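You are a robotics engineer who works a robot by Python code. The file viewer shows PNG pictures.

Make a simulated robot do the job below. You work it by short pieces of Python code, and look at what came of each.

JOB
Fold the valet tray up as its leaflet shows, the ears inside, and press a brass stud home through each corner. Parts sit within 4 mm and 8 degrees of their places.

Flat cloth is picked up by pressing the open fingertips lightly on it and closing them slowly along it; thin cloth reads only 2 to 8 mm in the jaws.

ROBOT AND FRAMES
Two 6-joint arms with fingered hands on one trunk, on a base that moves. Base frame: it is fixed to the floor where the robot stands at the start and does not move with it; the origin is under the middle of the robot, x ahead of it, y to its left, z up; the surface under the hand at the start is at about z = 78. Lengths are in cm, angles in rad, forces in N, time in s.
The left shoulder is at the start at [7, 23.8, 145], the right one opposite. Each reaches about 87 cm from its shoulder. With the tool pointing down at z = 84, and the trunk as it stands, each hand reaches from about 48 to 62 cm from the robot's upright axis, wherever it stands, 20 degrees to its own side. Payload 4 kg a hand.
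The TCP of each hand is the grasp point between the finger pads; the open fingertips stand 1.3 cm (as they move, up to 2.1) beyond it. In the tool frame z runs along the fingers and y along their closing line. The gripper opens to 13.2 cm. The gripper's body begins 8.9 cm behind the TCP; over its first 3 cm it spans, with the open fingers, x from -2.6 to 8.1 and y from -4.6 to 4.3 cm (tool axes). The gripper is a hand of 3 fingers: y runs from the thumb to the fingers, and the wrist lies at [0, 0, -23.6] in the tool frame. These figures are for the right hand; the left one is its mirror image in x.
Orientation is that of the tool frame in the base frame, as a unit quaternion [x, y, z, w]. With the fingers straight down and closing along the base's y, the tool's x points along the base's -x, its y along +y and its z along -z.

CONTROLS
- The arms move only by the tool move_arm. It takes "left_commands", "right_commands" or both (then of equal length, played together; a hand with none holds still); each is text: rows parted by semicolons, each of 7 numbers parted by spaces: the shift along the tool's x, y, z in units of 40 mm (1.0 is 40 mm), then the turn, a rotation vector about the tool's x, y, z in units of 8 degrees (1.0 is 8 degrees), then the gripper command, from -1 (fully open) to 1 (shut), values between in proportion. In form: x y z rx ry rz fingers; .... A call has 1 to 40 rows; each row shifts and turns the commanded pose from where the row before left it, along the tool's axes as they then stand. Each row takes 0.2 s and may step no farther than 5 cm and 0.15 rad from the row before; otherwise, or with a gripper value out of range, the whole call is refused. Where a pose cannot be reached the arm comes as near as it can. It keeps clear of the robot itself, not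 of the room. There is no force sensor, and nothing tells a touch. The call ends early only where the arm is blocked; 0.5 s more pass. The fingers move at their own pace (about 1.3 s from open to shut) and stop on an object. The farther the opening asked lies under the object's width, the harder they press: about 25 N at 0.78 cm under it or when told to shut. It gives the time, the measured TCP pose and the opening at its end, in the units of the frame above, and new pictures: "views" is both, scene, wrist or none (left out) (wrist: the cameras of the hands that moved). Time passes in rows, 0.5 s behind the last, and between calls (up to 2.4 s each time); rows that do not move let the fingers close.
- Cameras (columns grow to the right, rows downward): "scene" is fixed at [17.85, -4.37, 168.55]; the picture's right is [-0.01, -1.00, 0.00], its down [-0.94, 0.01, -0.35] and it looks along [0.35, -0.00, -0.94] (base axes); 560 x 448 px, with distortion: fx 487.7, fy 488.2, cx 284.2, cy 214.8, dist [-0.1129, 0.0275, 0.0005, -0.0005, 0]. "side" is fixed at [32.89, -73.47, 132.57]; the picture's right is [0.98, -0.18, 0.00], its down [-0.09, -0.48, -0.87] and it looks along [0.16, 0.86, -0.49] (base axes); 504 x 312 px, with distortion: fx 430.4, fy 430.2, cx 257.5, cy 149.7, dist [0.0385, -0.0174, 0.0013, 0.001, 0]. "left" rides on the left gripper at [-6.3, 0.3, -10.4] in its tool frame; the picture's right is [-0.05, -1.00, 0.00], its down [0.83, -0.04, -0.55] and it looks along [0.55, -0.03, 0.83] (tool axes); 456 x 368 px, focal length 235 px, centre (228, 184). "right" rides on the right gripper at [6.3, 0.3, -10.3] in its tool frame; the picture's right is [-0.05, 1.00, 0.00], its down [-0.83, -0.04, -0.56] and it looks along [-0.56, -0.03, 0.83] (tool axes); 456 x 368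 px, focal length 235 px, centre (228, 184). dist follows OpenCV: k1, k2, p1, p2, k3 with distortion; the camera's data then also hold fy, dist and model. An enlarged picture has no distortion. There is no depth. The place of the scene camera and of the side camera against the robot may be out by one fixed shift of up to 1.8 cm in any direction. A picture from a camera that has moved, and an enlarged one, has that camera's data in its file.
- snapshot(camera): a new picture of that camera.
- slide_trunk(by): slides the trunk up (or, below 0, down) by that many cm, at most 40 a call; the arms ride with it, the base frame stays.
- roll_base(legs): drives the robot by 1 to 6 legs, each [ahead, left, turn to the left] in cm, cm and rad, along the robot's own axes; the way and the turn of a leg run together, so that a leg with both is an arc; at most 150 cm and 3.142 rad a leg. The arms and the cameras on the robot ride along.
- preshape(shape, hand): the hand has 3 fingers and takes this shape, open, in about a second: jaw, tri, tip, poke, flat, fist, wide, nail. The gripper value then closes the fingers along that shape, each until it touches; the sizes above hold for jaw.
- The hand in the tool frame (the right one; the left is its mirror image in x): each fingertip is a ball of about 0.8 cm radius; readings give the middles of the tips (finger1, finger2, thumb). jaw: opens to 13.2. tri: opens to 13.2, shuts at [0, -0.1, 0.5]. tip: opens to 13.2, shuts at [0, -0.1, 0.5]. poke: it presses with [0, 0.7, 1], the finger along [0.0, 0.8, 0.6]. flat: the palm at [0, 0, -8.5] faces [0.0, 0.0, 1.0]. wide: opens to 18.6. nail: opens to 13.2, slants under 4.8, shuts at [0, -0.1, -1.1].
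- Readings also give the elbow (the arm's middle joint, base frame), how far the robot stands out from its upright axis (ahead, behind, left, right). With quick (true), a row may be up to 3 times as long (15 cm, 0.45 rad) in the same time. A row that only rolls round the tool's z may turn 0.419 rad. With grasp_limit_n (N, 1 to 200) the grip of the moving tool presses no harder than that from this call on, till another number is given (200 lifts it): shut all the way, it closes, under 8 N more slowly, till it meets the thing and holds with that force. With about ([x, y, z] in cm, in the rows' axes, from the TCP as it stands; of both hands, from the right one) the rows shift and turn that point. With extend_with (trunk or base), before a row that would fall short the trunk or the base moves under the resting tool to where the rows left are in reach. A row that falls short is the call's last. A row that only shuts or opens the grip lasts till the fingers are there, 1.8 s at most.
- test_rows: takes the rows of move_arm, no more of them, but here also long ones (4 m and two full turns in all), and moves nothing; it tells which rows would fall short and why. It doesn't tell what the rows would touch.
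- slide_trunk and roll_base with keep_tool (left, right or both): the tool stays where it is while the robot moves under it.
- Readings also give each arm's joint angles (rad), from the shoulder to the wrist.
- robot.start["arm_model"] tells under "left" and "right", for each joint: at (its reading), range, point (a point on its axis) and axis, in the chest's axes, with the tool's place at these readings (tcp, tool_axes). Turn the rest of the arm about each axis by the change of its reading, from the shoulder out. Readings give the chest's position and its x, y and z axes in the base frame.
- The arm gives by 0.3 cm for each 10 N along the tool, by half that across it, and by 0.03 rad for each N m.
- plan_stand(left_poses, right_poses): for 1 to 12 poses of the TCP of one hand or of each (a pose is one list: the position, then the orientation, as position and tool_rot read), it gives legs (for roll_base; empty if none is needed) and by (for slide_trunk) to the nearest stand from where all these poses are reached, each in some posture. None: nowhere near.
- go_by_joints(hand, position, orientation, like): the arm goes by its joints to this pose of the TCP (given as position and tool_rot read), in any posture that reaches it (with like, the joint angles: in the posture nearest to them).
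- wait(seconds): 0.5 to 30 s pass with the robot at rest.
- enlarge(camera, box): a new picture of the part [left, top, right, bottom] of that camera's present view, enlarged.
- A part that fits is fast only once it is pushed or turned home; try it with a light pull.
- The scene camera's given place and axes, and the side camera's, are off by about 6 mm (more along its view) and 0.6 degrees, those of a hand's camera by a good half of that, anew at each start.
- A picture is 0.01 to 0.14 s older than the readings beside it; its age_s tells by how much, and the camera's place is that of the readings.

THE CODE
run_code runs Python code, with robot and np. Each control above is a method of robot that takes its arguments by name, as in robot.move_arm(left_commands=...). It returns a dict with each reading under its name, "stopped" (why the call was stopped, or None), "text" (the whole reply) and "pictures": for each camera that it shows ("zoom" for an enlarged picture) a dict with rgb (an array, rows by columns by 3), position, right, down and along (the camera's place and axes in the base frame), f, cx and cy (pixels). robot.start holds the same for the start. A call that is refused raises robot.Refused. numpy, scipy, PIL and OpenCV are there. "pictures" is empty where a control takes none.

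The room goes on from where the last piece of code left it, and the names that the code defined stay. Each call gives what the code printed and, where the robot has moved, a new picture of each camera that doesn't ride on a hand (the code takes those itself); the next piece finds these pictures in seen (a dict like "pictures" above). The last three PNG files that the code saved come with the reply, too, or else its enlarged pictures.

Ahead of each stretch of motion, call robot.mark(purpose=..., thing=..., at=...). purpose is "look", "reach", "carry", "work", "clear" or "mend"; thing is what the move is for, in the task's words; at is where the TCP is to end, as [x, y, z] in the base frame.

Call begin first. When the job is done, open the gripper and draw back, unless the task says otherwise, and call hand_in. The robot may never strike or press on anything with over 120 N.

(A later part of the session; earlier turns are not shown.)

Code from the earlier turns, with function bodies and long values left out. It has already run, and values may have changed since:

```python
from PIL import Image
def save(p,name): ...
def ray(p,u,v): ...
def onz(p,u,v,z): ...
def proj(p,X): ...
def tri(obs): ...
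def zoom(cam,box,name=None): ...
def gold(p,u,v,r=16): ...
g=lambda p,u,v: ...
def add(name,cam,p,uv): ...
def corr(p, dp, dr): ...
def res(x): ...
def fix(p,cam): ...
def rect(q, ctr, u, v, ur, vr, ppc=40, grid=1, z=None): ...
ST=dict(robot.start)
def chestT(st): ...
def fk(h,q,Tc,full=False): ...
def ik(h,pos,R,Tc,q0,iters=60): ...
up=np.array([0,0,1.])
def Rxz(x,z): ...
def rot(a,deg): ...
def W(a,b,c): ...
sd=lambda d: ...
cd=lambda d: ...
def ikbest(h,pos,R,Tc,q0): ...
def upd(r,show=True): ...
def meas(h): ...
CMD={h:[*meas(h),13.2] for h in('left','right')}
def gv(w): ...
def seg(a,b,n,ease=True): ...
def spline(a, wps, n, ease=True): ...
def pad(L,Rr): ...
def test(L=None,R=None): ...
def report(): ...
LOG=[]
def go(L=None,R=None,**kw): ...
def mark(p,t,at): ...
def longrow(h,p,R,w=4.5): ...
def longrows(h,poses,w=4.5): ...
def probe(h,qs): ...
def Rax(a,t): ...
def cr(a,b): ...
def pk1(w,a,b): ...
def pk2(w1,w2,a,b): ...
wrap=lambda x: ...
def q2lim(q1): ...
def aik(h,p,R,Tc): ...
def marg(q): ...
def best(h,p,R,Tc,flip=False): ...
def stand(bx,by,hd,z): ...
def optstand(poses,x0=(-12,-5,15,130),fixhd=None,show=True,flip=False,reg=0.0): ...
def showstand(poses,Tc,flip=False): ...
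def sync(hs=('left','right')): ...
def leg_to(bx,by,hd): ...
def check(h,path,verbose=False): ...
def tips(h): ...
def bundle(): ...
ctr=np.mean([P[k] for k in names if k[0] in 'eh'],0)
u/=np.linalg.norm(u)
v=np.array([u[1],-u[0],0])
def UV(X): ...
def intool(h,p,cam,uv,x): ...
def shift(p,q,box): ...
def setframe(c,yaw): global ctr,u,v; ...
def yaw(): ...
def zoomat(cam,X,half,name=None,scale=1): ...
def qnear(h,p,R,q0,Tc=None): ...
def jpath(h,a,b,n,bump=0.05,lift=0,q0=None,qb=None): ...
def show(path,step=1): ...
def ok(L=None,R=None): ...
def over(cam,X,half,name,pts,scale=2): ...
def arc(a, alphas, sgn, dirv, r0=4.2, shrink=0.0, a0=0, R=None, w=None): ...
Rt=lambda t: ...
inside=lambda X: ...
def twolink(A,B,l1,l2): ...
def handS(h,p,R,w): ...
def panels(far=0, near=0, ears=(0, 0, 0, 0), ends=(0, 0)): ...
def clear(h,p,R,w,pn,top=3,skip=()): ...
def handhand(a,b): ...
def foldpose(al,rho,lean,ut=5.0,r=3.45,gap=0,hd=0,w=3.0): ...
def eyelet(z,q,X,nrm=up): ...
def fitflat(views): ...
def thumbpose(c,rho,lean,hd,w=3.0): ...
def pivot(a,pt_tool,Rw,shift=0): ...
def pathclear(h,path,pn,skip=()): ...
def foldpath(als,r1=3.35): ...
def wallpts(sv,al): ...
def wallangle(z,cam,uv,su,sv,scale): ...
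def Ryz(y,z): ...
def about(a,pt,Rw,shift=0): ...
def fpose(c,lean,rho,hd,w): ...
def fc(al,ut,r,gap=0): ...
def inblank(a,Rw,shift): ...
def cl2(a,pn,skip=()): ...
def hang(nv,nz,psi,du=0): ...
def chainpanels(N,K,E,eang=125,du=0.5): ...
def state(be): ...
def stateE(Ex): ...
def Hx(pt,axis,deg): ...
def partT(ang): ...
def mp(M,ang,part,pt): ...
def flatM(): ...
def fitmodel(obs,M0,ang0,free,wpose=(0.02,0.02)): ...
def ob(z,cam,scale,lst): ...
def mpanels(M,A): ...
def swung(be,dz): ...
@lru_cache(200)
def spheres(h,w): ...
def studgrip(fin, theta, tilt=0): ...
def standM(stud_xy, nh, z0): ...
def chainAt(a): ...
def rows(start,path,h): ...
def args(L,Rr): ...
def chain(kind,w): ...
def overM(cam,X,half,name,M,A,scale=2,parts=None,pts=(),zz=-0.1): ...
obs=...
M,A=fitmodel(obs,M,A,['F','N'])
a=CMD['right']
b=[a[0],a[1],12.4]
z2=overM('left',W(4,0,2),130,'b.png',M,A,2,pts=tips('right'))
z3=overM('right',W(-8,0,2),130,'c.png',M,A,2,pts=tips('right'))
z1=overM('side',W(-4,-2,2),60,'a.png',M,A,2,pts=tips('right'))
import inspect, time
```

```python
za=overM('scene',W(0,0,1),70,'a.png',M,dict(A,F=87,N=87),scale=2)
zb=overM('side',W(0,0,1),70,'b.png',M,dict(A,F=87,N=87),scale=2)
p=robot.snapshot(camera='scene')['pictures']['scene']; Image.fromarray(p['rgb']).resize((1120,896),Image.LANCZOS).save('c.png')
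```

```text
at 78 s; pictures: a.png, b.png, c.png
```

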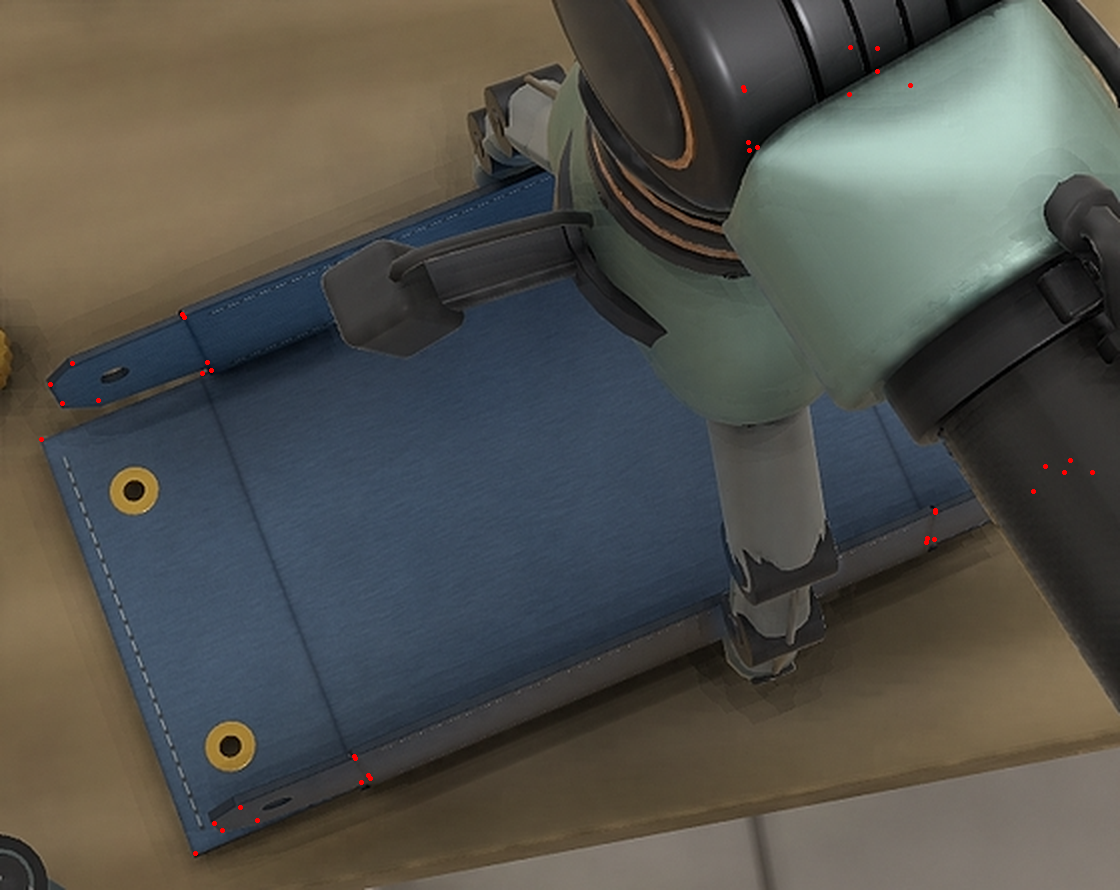

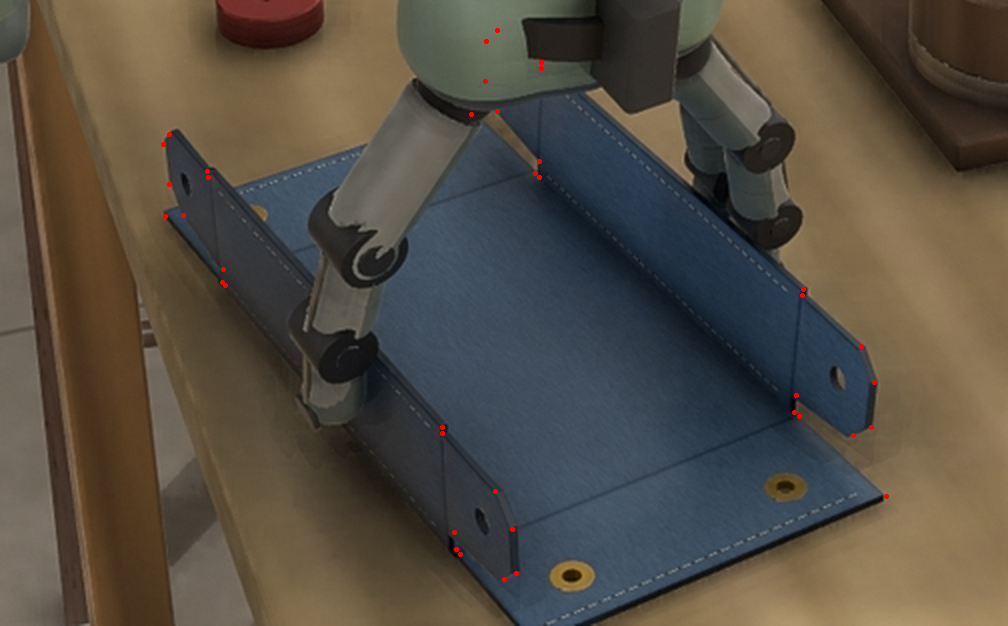

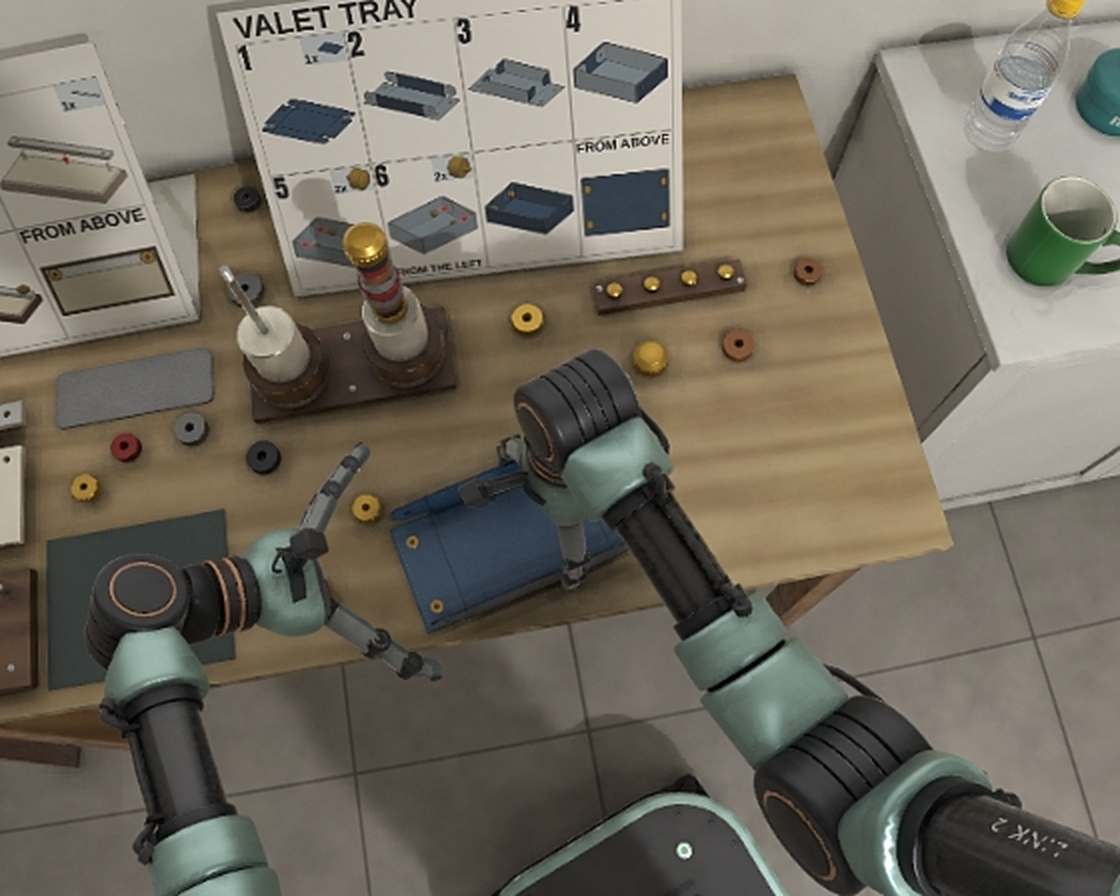

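```python
obs=ob(z2,'left',2,[((155,436),'F',(7.27,9.72,-0.1)),((751,466),'N',(7.27,-9.72,-0.1)),((297,644),'L',(10.03,3.4,0)),((602,658),'L',(10.03,-3.4,0)),((366,28),'R',(-10.03,3.4,0)),((584,40),'R',(-10.03,-3.4,0))])
obs+=ob(z3,'right',2,[((83,438),'N',(-7.27,-9.72,-0.1)),((835,413),'F',(-7.27,9.72,-0.1)),((286,388),'R',(-10.03,-3.4,0)),((610,377),'R',(-10.03,3.4,0))])
obs+=ob(z1,'side',2,[((426,368),'N',(-7.27,-9.72,-0.1)),((846,208),'F',(-7.27,9.72,-0.1)),((824,436),'R',(-10.03,3.4,0)),((574,539),'R',(-10.03,-3.4,0))])
obs+=ob(za,'scene',2,[((183,313),'F',(7.27,9.72,-0.1)),((353,757),'N',(7.27,-9.72,-0.1)),((133,490),'L',(10.03,3.4,0)),((230,746),'L',(10.03,-3.4,0)),((934,511),'N',(-7.27,-9.72,-0.1))])
M2,A2=fitmodel(obs,flatM(),dict(A,F=87,N=87),['F','N'])
print(M2, np.degrees(np.arctan2(M2[1,0],M2[0,0])))
zl=zoom('left',[0,0,456,368],'a.png'); Image.fromarray(zl['rgb']).resize((912,736),Image.LANCZOS).save('a.png')
zr=zoom('right',[0,0,456,368],'b.png'); Image.fromarray(zr['rgb']).resize((912,736),Image.LANCZOS).save('b.png')
zz=zoom('scene',[100,0,350,150],'c.png'); Image.fromarray(zz['rgb']).resize((1120,int(1120*zz['rgb'].shape[0]/zz['rgb'].shape[1])),Image.LANCZOS).save('c.png')
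```

```text
res [0.02 0.04 0.05 0.04 0.07 0.06 0.08 0.05 0.07 0.06 0.04 0.07 0.05 0.07 0.04 0.06 0.05 0.03 0.03] {'F': 85.4, 'N': 89.2}
[[ 0.93 -0.37 -0.   40.64]
 [ 0.37  0.93  0.01  0.14]
 [ 0.   -0.01  1.   78.18]
 [ 0.    0.    0.    1.  ]] 21.80103184910118
at 78 s; pictures: a.png, b.png, c.png
```

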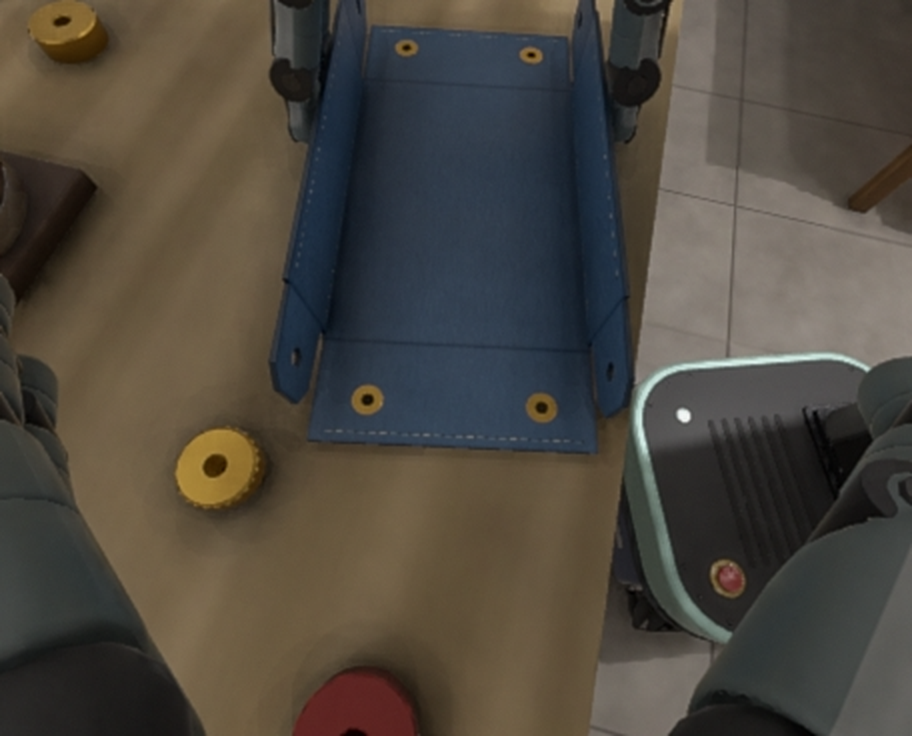

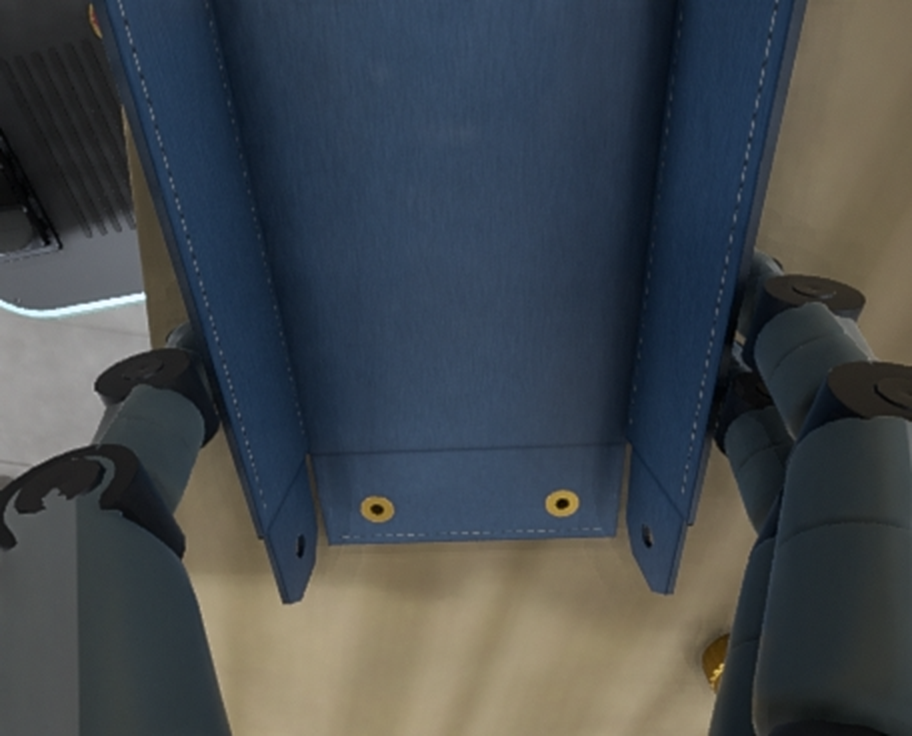

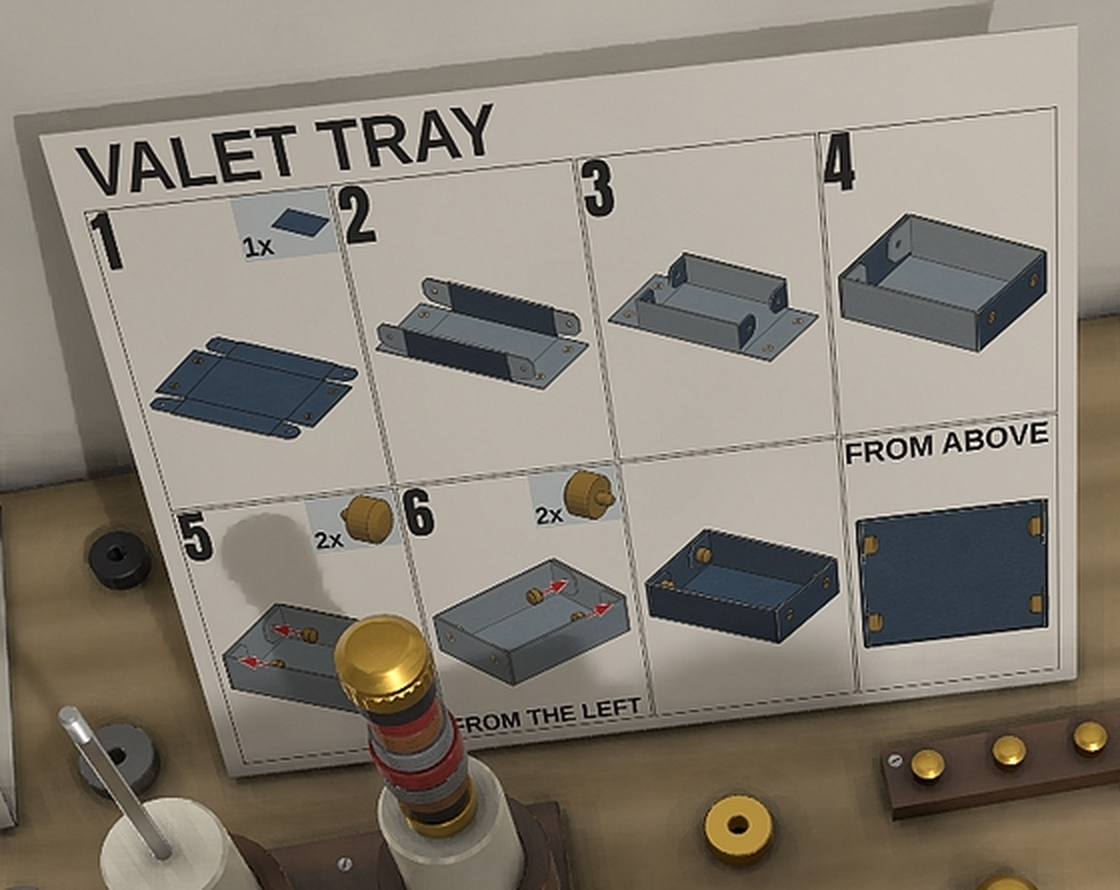

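```python
ZB=78.2; setframe((40.66,0.14),21.9); A=dict(A2); M=flatM()
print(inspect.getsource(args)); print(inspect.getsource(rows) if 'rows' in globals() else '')
def low(h,p,R,w):
    X,r,N=handS(h,p,R,w); z=X[:,2]-r
    out={}
    for k in('f1','f2','t'):
        idx=[i for i,n in enumerate(N) if n.startswith(k)]; i=min(idx,key=lambda i:z[i]); out[k]=(round(float(z[i]-ZB),2),N[i],UV(X[i]))
    return out
Rel=Rxz(u,-u*sd(55)-up*cd(55)); Rer=Rxz(u,u*sd(55)-up*cd(55))
for rho in(0,5,7,8,9,-7):
    R=Rel@rot([0,0,1],rho); print(rho,low('left',W(10.6,0,1.5),R,6.0))
print(UV(tips('right')),UV(tips('left')),UV(CMD['right'][0]),CMD['right'][2],ST['right_grip_width'])
print(LOG[-1])
```

```text
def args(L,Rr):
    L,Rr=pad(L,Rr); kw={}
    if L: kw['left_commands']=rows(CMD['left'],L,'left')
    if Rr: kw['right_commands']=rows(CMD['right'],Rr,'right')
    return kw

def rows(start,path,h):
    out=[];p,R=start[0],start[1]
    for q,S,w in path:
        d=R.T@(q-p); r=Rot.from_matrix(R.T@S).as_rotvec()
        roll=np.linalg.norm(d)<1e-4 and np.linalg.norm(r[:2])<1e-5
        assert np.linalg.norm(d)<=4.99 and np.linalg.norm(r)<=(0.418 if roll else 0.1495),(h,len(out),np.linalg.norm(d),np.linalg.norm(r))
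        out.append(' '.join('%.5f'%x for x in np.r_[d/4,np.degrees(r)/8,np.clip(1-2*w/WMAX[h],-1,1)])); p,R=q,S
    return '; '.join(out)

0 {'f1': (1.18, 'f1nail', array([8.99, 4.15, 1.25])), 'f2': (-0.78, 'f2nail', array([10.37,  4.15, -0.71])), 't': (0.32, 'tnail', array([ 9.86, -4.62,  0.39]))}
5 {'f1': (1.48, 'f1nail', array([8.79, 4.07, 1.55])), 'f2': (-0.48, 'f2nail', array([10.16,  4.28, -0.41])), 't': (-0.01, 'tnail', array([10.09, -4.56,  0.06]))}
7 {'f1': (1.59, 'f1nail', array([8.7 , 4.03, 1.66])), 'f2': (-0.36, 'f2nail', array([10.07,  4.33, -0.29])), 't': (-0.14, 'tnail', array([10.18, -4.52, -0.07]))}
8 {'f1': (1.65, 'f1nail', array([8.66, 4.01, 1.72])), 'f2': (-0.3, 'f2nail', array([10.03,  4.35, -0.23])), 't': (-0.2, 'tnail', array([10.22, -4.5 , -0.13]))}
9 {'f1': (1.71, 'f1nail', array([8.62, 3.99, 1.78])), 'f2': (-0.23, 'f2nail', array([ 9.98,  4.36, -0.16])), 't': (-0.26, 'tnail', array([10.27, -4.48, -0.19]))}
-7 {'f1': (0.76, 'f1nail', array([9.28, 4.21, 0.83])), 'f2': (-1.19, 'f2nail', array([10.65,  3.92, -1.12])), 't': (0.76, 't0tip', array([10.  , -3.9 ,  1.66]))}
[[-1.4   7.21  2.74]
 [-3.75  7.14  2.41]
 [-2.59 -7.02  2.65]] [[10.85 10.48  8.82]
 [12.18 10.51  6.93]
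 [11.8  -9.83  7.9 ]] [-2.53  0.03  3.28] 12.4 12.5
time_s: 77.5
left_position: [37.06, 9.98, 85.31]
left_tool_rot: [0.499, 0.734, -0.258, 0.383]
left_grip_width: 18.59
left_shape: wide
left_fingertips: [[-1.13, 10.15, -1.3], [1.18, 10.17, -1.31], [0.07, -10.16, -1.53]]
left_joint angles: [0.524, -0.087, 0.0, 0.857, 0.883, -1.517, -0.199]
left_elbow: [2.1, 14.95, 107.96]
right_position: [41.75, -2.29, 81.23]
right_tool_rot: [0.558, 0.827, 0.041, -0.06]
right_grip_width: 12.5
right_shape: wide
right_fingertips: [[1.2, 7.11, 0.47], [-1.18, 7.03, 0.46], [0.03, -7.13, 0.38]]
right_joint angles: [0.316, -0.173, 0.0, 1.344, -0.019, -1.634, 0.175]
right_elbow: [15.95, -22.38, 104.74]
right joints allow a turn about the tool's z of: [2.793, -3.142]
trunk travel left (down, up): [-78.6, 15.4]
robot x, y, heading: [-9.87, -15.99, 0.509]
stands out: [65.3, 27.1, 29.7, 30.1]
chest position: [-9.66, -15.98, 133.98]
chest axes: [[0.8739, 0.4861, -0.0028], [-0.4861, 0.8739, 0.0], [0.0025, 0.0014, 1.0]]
at 78 s; pictures: none, as the robot has not moved
```

```python
for w_,vc,rho in((2.5,-1.5,12),(3,-1.3,12),(3,-1.3,14),(2.0,-1.5,0)):
    R=Rel@rot([0,0,1],rho); p=W(10.6,vc,1.6); l=low('left',p,R,w_); print(w_,vc,rho,l)
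    print(clear('left',p,R,w_,[x for x in mpanels(M,dict(A,F=127)) if x[0] not in('endL','base')],4))
pr,Rr_=meas('right')
for dv in(2.0,2.4,2.6,2.8,3.0,3.2):
    for a in np.arange(100,140,0.5):
        c=clear('right',pr-v*dv,Rr_,12.5,[x for x in mpanels(M,dict(A,F=a)) if x[0]=='wallF'],1)[0]
        if c[0]>=0: print(dv,a,c); break
```

```text
2.5 -1.5 12 {'f1': (1.61, 'f1nail', array([8.7 , 0.45, 1.68])), 'f2': (-0.32, 'f2nail', array([10.05,  0.95, -0.25])), 't': (-0.09, 'tnail', array([10.07, -4.03, -0.02]))}
[(-0.07, 'f2nail', 'table'), (0.48, 'f11', 'earLF'), (0.54, 't0', 'earLN'), (2.28, 'f10', 'wallF')]
3 -1.3 12 {'f1': (1.65, 'f1nail', array([8.67, 0.92, 1.72])), 'f2': (-0.27, 'f2nail', array([10.02,  1.42, -0.2 ])), 't': (-0.13, 'tnail', array([10.12, -4.1 , -0.06]))}
[(-0.07, 'f2nail', 'table'), (0.19, 'f11', 'earLF'), (0.54, 't0', 'earLN'), (2.01, 'f1nail', 'wallF')]
3 -1.3 14 {'f1': (1.72, 'f1nail', array([8.63, 0.88, 1.79])), 'f2': (-0.19, 'f2nail', array([ 9.96,  1.46, -0.12])), 't': (-0.21, 'tnail', array([10.17, -4.06, -0.14]))}
[(-0.04, 'tnail', 'table'), (0.28, 'f21', 'earLF'), (0.58, 't0', 'earLN'), (2.03, 'f10', 'wallF')]
2.0 -1.5 0 {'f1': (1.25, 'f1nail', array([8.95, 0.37, 1.32])), 'f2': (-0.71, 'f2nail', array([10.33,  0.37, -0.64])), 't': (0.35, 'tnail', array([ 9.75, -3.9 ,  0.42]))}
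[(-0.3, 'f20tip', 'table'), (0.14, 'f11', 'earLF'), (0.5, 't0', 'earLN'), (2.36, 'tnail', 'wallN')]
2.0 118.5 (0.0, 'f20tip', 'wallF')
2.4 127.0 (0.02, 'f20tip', 'wallF')
2.6 130.5 (0.01, 'f20tip', 'wallF')
2.8 134.0 (0.01, 'f20tip', 'wallF')
3.0 137.0 (0.01, 'f20tip', 'wallF')
at 78 s; pictures: none, as the robot has not moved
```

```python
Rp=Rel@rot([0,0,1],14.5); p=W(10.6,-1.5,1.6); l=low('left',p,Rp,2.5); dz=-min(l['f2'][0],l['t'][0]); print(l)
PINL=[p+up*(dz-0.35),Rp,2.5]
a=CMD['left']; mid=[W(10.6,-1.2,6.6),Rel@rot([0,0,1],11),2.5]
L=seg(a,mid,5,ease=False)+spline(mid,[[PINL[0]+up*1.2,Rp,2.5]],3,ease=False)+seg([PINL[0]+up*1.2,Rp,2.5],PINL,3,ease=False)
check('left',L); pathclear('left',L[5:],[x for x in mpanels(M,A) if x[0] not in('endL','base')])
print(min(handhand(x,CMD['right']) for x in L), handhand(PINL,[CMD['right'][0]-2.4*v,CMD['right'][1],12.4]))
if ok(L):
    mark('reach','valet tray (pin its end flap)',PINL[0]); r=go(L,None,views='none')
    print(UV(tips('left')),low('left',*meas('left'),ST['left_grip_width']))
```

```text
{'f1': (1.68, 'f1nail', array([8.65, 0.4 , 1.75])), 'f2': (-0.23, 'f2nail', array([ 9.99,  1.  , -0.16])), 't': (-0.18, 'tnail', array([10.13, -3.98, -0.11]))}
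left min margin 0.37 max step 0.09 [ 0.58 -0.07  0.57  0.92 -1.38 -0.63]
left least clearances [((-0.07, 'f2nail', 'table'), 5), ((0.22, 'f2nail', 'table'), 4), ((0.6, 't0', 'earLN'), 2), ((0.6, 't0', 'earLN'), 3)]
(7.22, 'f10', 'cam') (9.03, 'cam', 'cam')
t 80.7 stopped None
  left [35.27, 9.4, 79.98] [0.585, 0.666, -0.21, 0.413] w 4.16 [[-1.22, 2.1, 0.41], [1.18, 2.09, 0.52], [0.04, -3.64, 0.47]] [0.55, -0.073, 0.0, 0.63, 0.915, -1.4, -0.607]
  right [41.7, -2.3, 81.27] [0.558, 0.827, 0.041, -0.061] w 12.51 [[1.18, 6.99, 0.57], [-1.17, 6.95, 0.61], [0.01, -7.12, 0.46]] [0.316, -0.171, 0.0, 1.34, -0.017, -1.634, 0.175]
  left meas-cmd [-0.04 -0.02  0.3 ] [-0.22  0.05 -0.06]
  right meas-cmd [ 0.07 -0.11 -0.21] [ 0.39  0.17 -0.2 ]
   ["left joints allow a turn about the tool's z of: [2.269, -3.491]", 'chest position: [-9.92, -15.93, 133.98]']
[[ 9.29  0.18  2.94]
 [10.53  0.77  0.97]
 [10.76 -5.06  0.74]] {'f1': (2.06, 'f1nail', array([8.53, 1.27, 2.13])), 'f2': (0.15, 'f2nail', array([9.86, 1.86, 0.22])), 't': (-0.15, 'tnail', array([10.31, -4.92, -0.08]))}
at 81 s; pictures: scene, side
```

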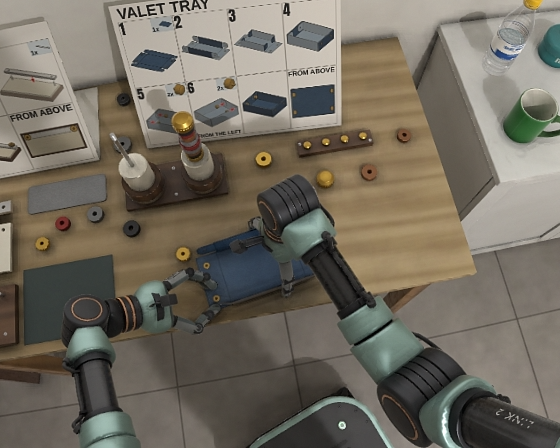

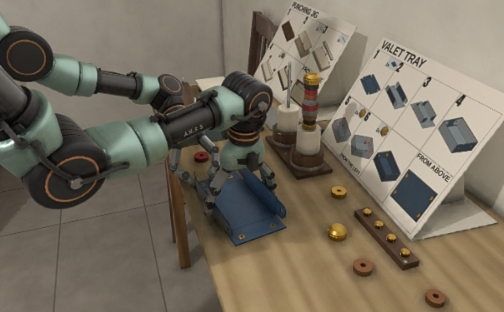

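```python
zl=overM('left',W(9,-1,1),228,'a.png',M,A,scale=2,pts=tips('left'))
zb=overM('scene',W(9,-1,1),50,'b.png',M,A,scale=2,pts=tips('left'))
r=robot.snapshot(camera='left'); print({k:r[k] for k in r if k.startswith('left')})
```

```text
{}
at 82 s; pictures: a.png, b.png
```

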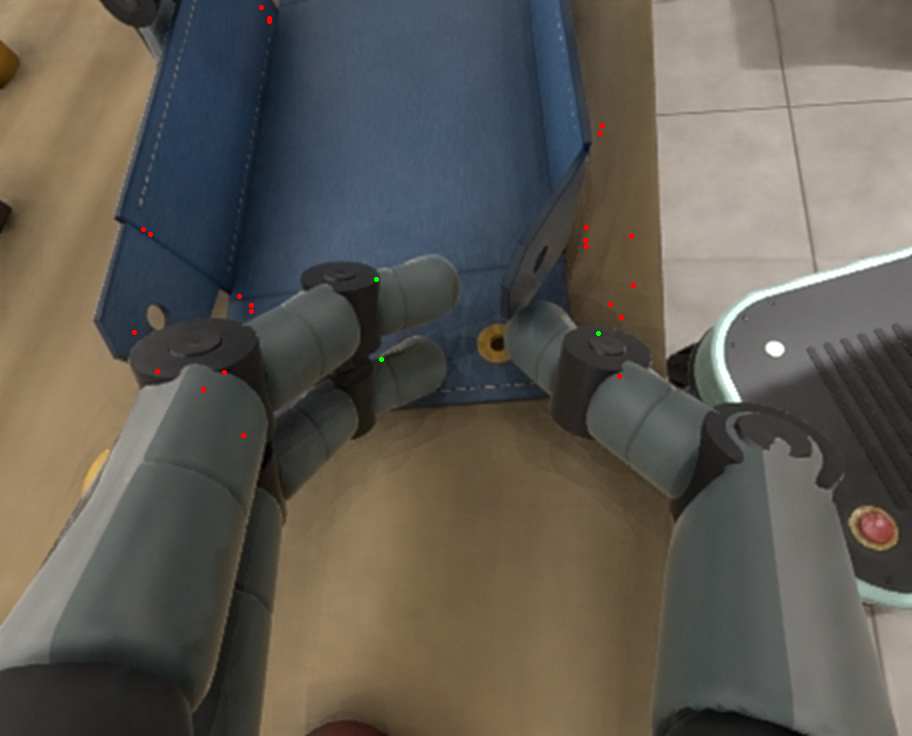

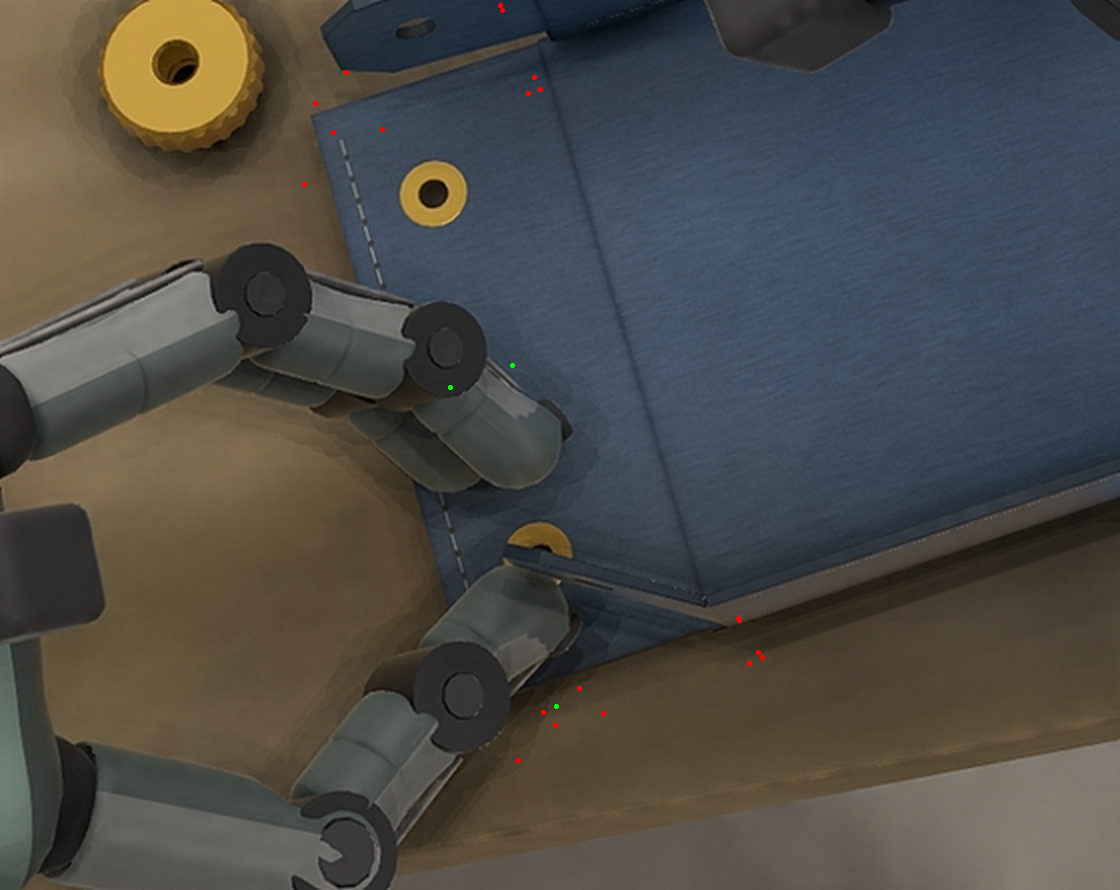

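```python
r=upd(robot.wait(seconds=0.5)); report(); print(UV(tips('left')))
zr=zoom('right',[0,0,456,368]); Image.fromarray(zr['rgb']).resize((912,736),Image.LANCZOS).save('a.png')
zs=overM('side',W(0,0,1),70,'b.png',M,A,scale=2)
zc=overM('scene',W(2,0,1),70,'c.png',M,A,scale=2)
```

```text
t 82.3 stopped None
  left [35.53, 9.47, 80.08] [0.586, 0.665, -0.205, 0.416] w 1.81 [[-1.18, 0.86, 0.49], [1.22, 0.93, 0.44], [0.02, -2.4, 0.49]] [0.546, -0.073, 0.0, 0.642, 0.915, -1.396, -0.611]
  right [41.72, -2.28, 81.25] [0.558, 0.827, 0.041, -0.06] w 12.52 [[1.18, 6.99, 0.57], [-1.17, 6.95, 0.61], [0.01, -7.12, 0.46]] [0.316, -0.171, 0.0, 1.34, -0.017, -1.634, 0.175]
  left meas-cmd [0.22 0.05 0.4 ] [-0.02 -0.59  0.11]
  right meas-cmd [ 0.09 -0.09 -0.23] [ 0.33  0.08 -0.21]
[[ 9.39 -0.75  2.72]
 [10.75 -0.06  0.86]
 [10.52 -3.59  1.07]]
at 82 s; pictures: scene, side, a.png, b.png, c.png
```

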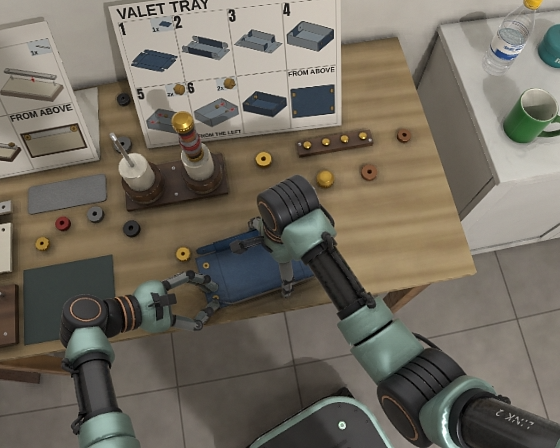

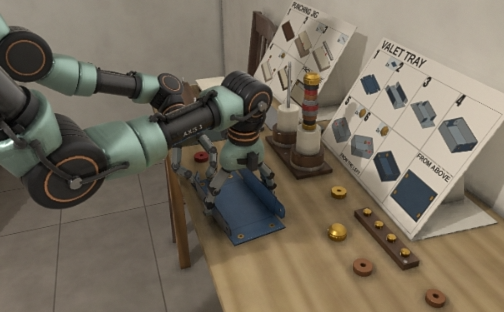

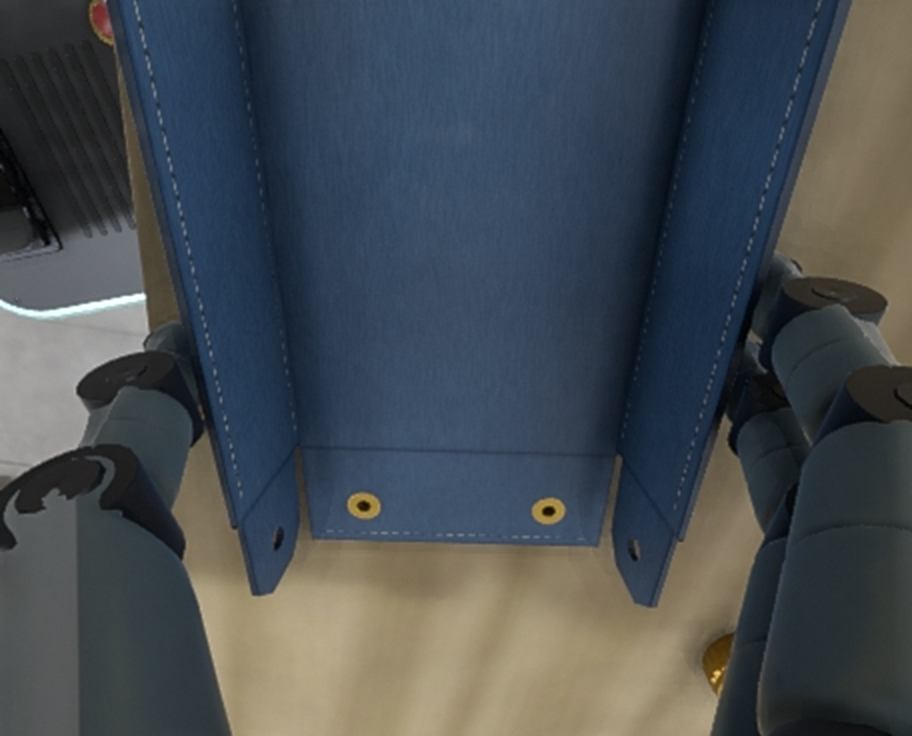

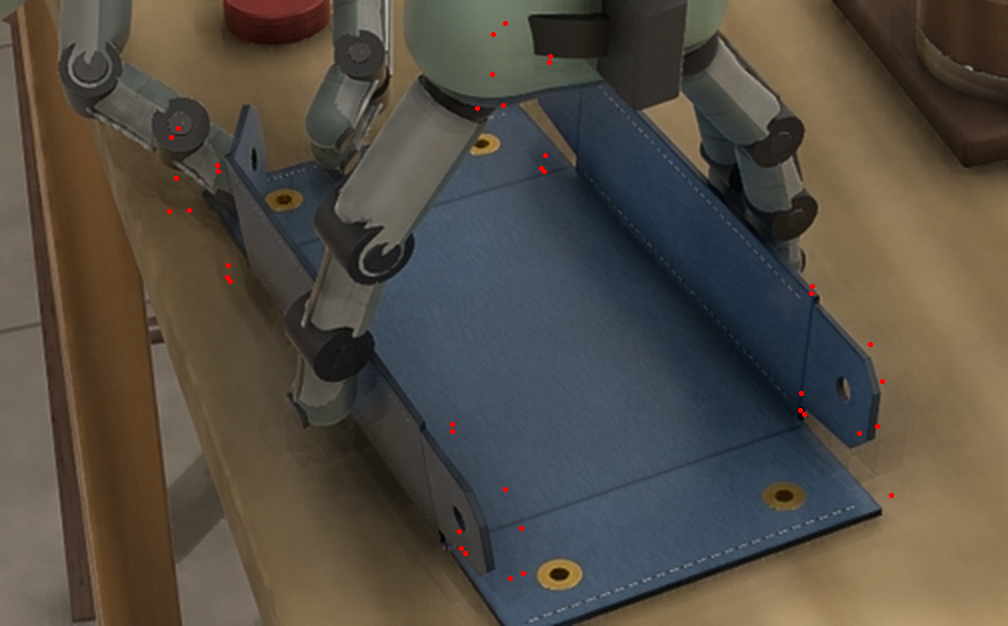

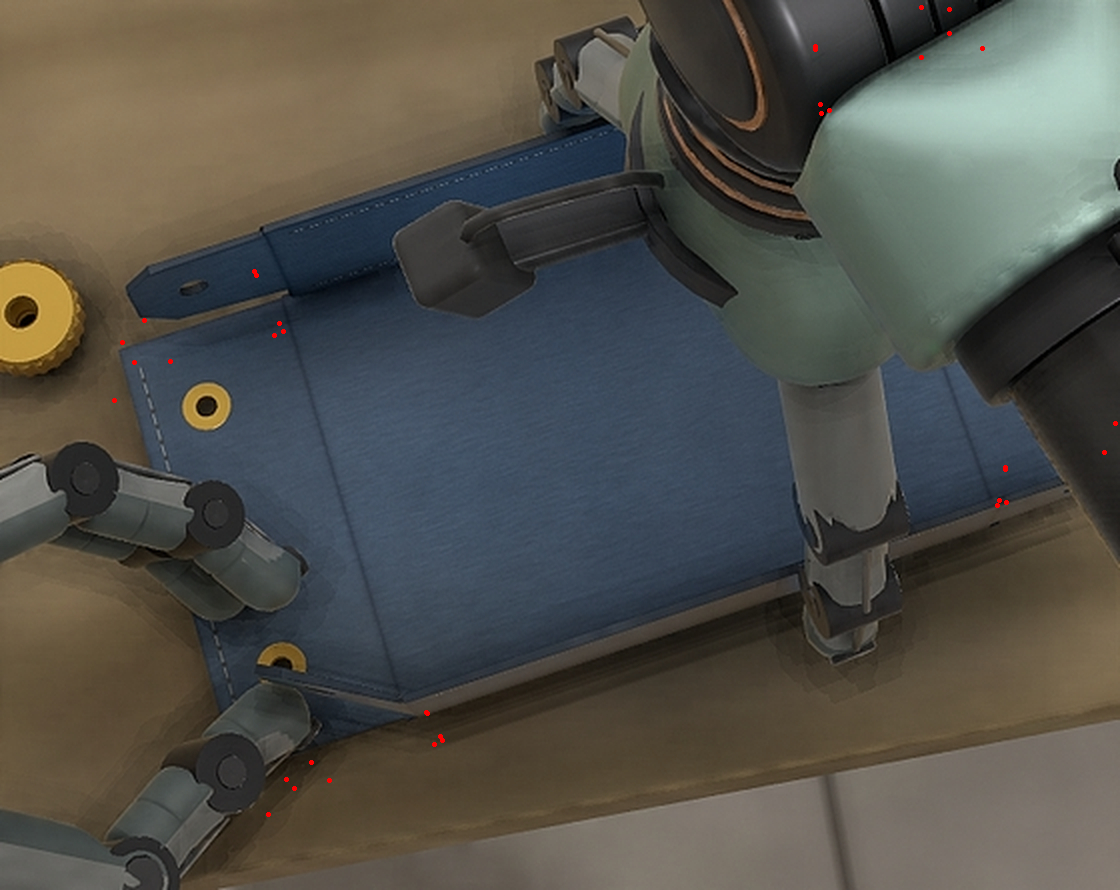

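```python
E={'LF':('L',(10.03,3.4,0)),'LN':('L',(10.03,-3.4,0)),'RF':('R',(-10.03,3.4,0)),'RN':('R',(-10.03,-3.4,0)),
   'cLF':('F',(7.27,9.72,-0.1)),'cLN':('N',(7.27,-9.72,-0.1)),'cRF':('F',(-7.27,9.72,-0.1)),'cRN':('N',(-7.27,-9.72,-0.1))}
def ob2(z,cam,scale,d): return ob(z,cam,scale,[(uv,*E[k]) for k,uv in d.items()])
obs=ob2(zr,'right',2,dict(LN=(364,505),LF=(549,511),cLN=(233,527),cLF=(684,541)))
obs+=ob2(zs,'side',2,dict(RF=(783,496),RN=(559,574),LN=(285,199),LF=(483,143),cRN=(423,427),cRF=(817,297)))
obs+=ob2(zc,'scene',2,dict(LF=(206,406),LN=(282,665),cLF=(262,228),cLN=(415,717)))
M2,A2=fitmodel(obs,flatM(),A,['F','N']); print(M2, np.degrees(np.arctan2(M2[1,0],M2[0,0])))
```

```text
res [6.82 5.66 3.87 1.49 0.65 0.55 3.75 4.43 1.73 1.24 3.95 3.72 5.41 3.82] {'F': 105.2, 'N': 125.8}
[[ 0.96 -0.25 -0.09 40.32]
 [ 0.23  0.95 -0.2  -4.86]
 [ 0.14  0.17  0.98 84.8 ]
 [ 0.    0.    0.    1.  ]] 13.268528260208791
at 82 s; pictures: none, as the robot has not moved
```

```python
obs=ob2(zr,'right',2,dict(RN=(364,505),RF=(549,511),cRN=(233,527),cRF=(684,541)))
obs+=ob2(zs,'side',2,dict(RF=(783,496),RN=(559,574),LN=(285,199),LF=(483,143),cRN=(423,427),cRF=(817,297)))
obs+=ob2(zc,'scene',2,dict(LF=(206,406),LN=(282,665),cLF=(262,228),cLN=(415,717)))
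M2,A2=fitmodel(obs,flatM(),A,['F','N']); print(M2, np.degrees(np.arctan2(M2[1,0],M2[0,0])))
```

```text
res [0.05 0.03 0.14 0.03 0.08 0.1  0.08 0.12 0.13 0.05 0.03 0.04 0.03 0.23] {'F': 83.6, 'N': 81.6}
[[ 0.95 -0.3  -0.01 40.97]
 [ 0.3   0.95 -0.    0.15]
 [ 0.01  0.    1.   78.26]
 [ 0.    0.    0.    1.  ]] 17.618441327274187
at 82 s; pictures: none, as the robot has not moved
```

```python
setframe((40.97,0.15),17.6); M=flatM(); A=dict(A,F=85,N=84,LN=35)
pr,Rr_=meas('right')
def wallang(p,R,w,name='wallF',key='F'):
    for a in np.arange(80,140,0.5):
        c=clear('right',p,R,w,[x for x in mpanels(M,dict(A,**{key:a})) if x[0]==name],2,skip=())
        c=[x for x in c if x[2]==name][0]
        if c[0]>=0: return a,c
for dv in(1.8,2.0,2.1,2.2,2.3,2.4): print(dv,wallang(pr-v*dv,Rr_,12.4))
a=CMD['right']; b=[a[0]-v*2.1,a[1],12.4]
Rp_=seg(a,b,5); check('right',Rp_)
if ok(None,Rp_):
    mark('work','valet tray (far long wall)',b[0]); r=go(None,Rp_,views='none'); print(UV(tips('right')))
zr=overM('right',W(-7,0,1),228,'a.png',M,dict(A,F=122),scale=2)
zs=overM('side',W(0,0,1),70,'b.png',M,dict(A,F=122),scale=2)
zc=overM('scene',W(2,0,1),70,'c.png',M,dict(A,F=122),scale=2)
```

```text
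1.8 (np.float64(116.5), (0.0, 'f10tip', 'wallF'))
2.0 (np.float64(120.5), (-0.0, 'f20tip', 'wallF'))
2.1 (np.float64(123.0), (0.01, 'f20tip', 'wallF'))
2.2 (np.float64(125.0), (0.01, 'f20tip', 'wallF'))
2.3 (np.float64(80.0), (0.06, 'f2nail', 'wallF'))
2.4 (np.float64(80.0), (0.16, 'f2nail', 'wallF'))
right min margin -0.16 max step 0.02 [ 0.26 -0.2   1.42 -0.05 -1.66  0.16]
right hand would fall short: row 2, 3, 4, 5 (row 2: the arm would meet the robot's body; short by 0.5 cm and 0.0 rad; the last pose is in reach with the trunk moved by 10.0 cm; with extend_with the robot looks for a place from which the rows are in reach)
right fingertips at the last pose, as now bent (base frame): [[45.8, 0.9, 80.9], [46.7, -1.3, 80.5], [33.2, -5.5, 80.8]]
at 82 s; pictures: scene, side, a.png, b.png, c.png
```

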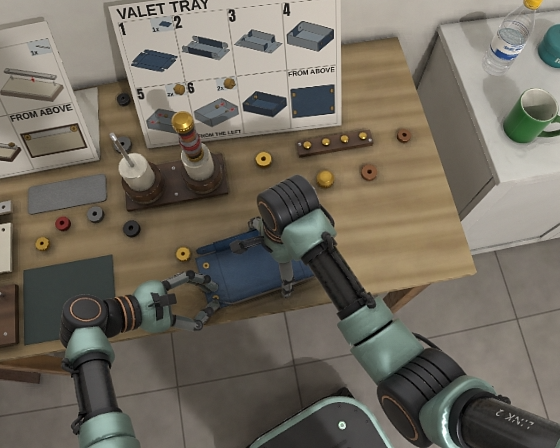

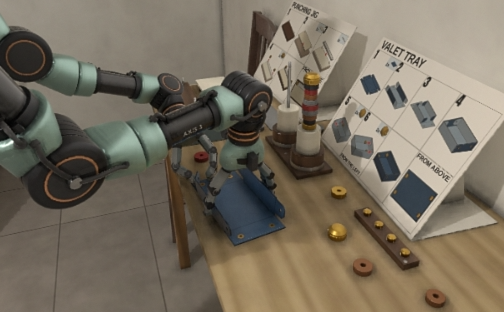

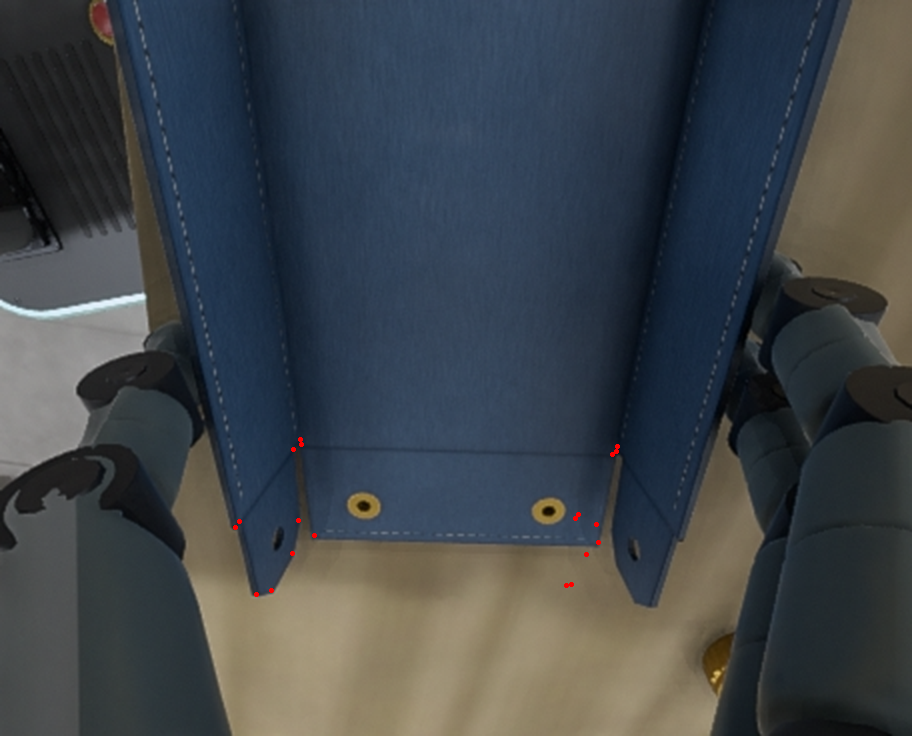

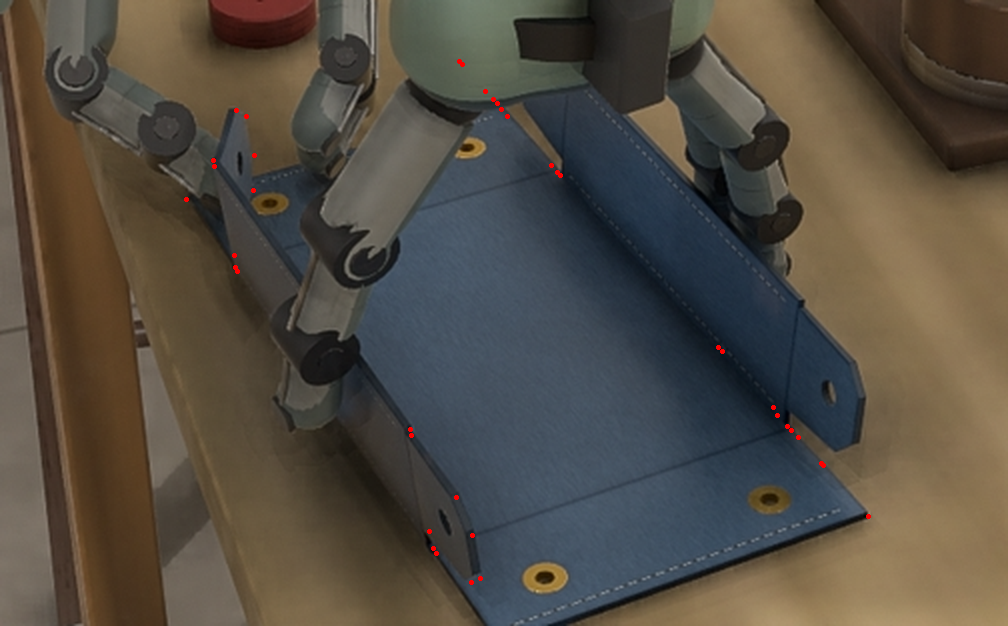

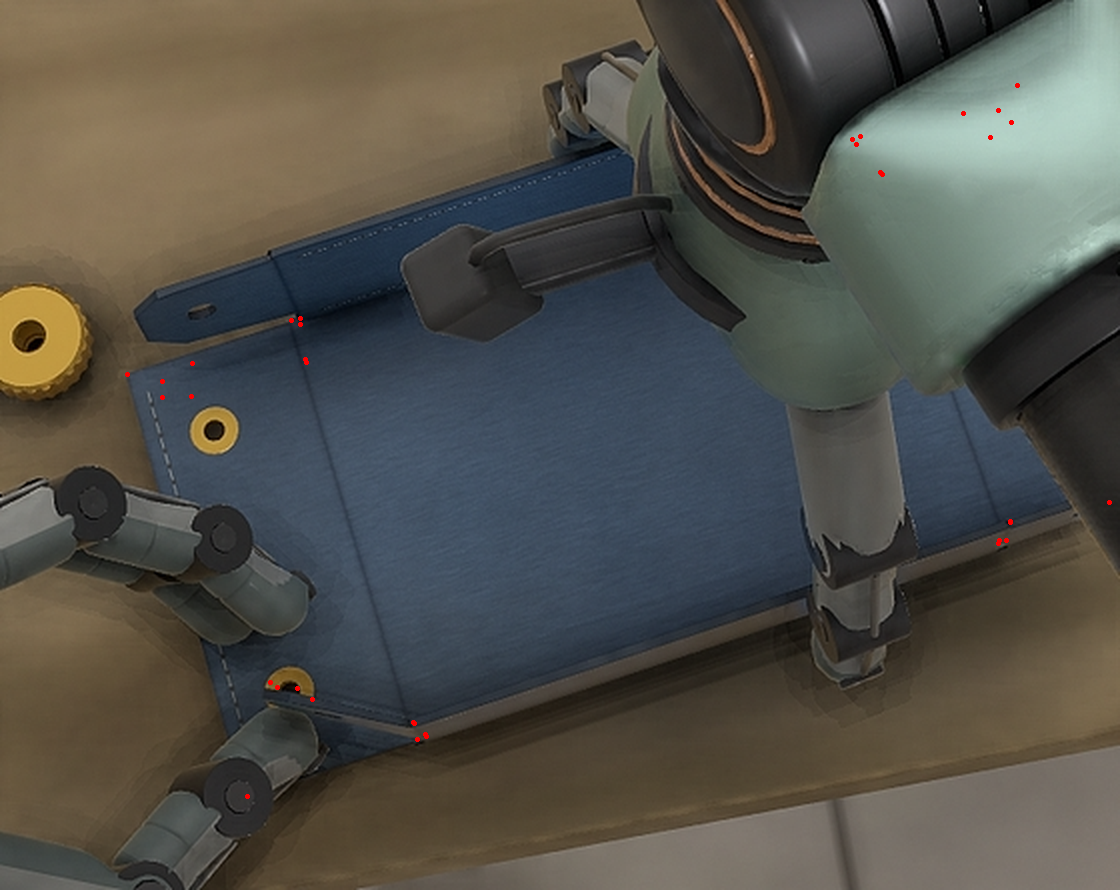

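```python
a=CMD['right']; FB=np.array([-1.2,7.0,0.55])
for sgn in(1,-1):
    b=pivot(a,FB,rot(u,sgn*7),-v*2.1+up*0.1); print(sgn,UV(b[0]-b[1][:,2]*23.6),UV(a[0]-a[1][:,2]*23.6)); check('right',seg(a,b,5))
b=pivot(a,FB,rot(u,7),-v*2.05+up*0.1)
e=pr-a[0]; print(wallang(b[0]+e,b[1],12.4), clear('right',b[0]+e,b[1],12.4,mpanels(M,dict(A,F=122)),4))
```

```text
1 [-5.71  1.07 27.4 ] [-5.71  0.19 26.65]
right min margin -0.06 max step 0.03 [ 0.36 -0.17  1.31  0.01 -1.76  0.2 ]
-1 [-5.71 -4.8  25.74] [-5.71  0.19 26.65]
right min margin -0.28 max step 0.05 [ 0.16 -0.23  1.51 -0.11 -1.54  0.13]
(np.float64(120.5), (0.01, 'f20tip', 'wallF')) [(0.07, 'f20tip', 'wallF'), (1.63, 'f2nail', 'base'), (1.78, 'f2nail', 'table'), (2.04, 't0', 'wallN')]
at 82 s; pictures: none, as the robot has not moved
```

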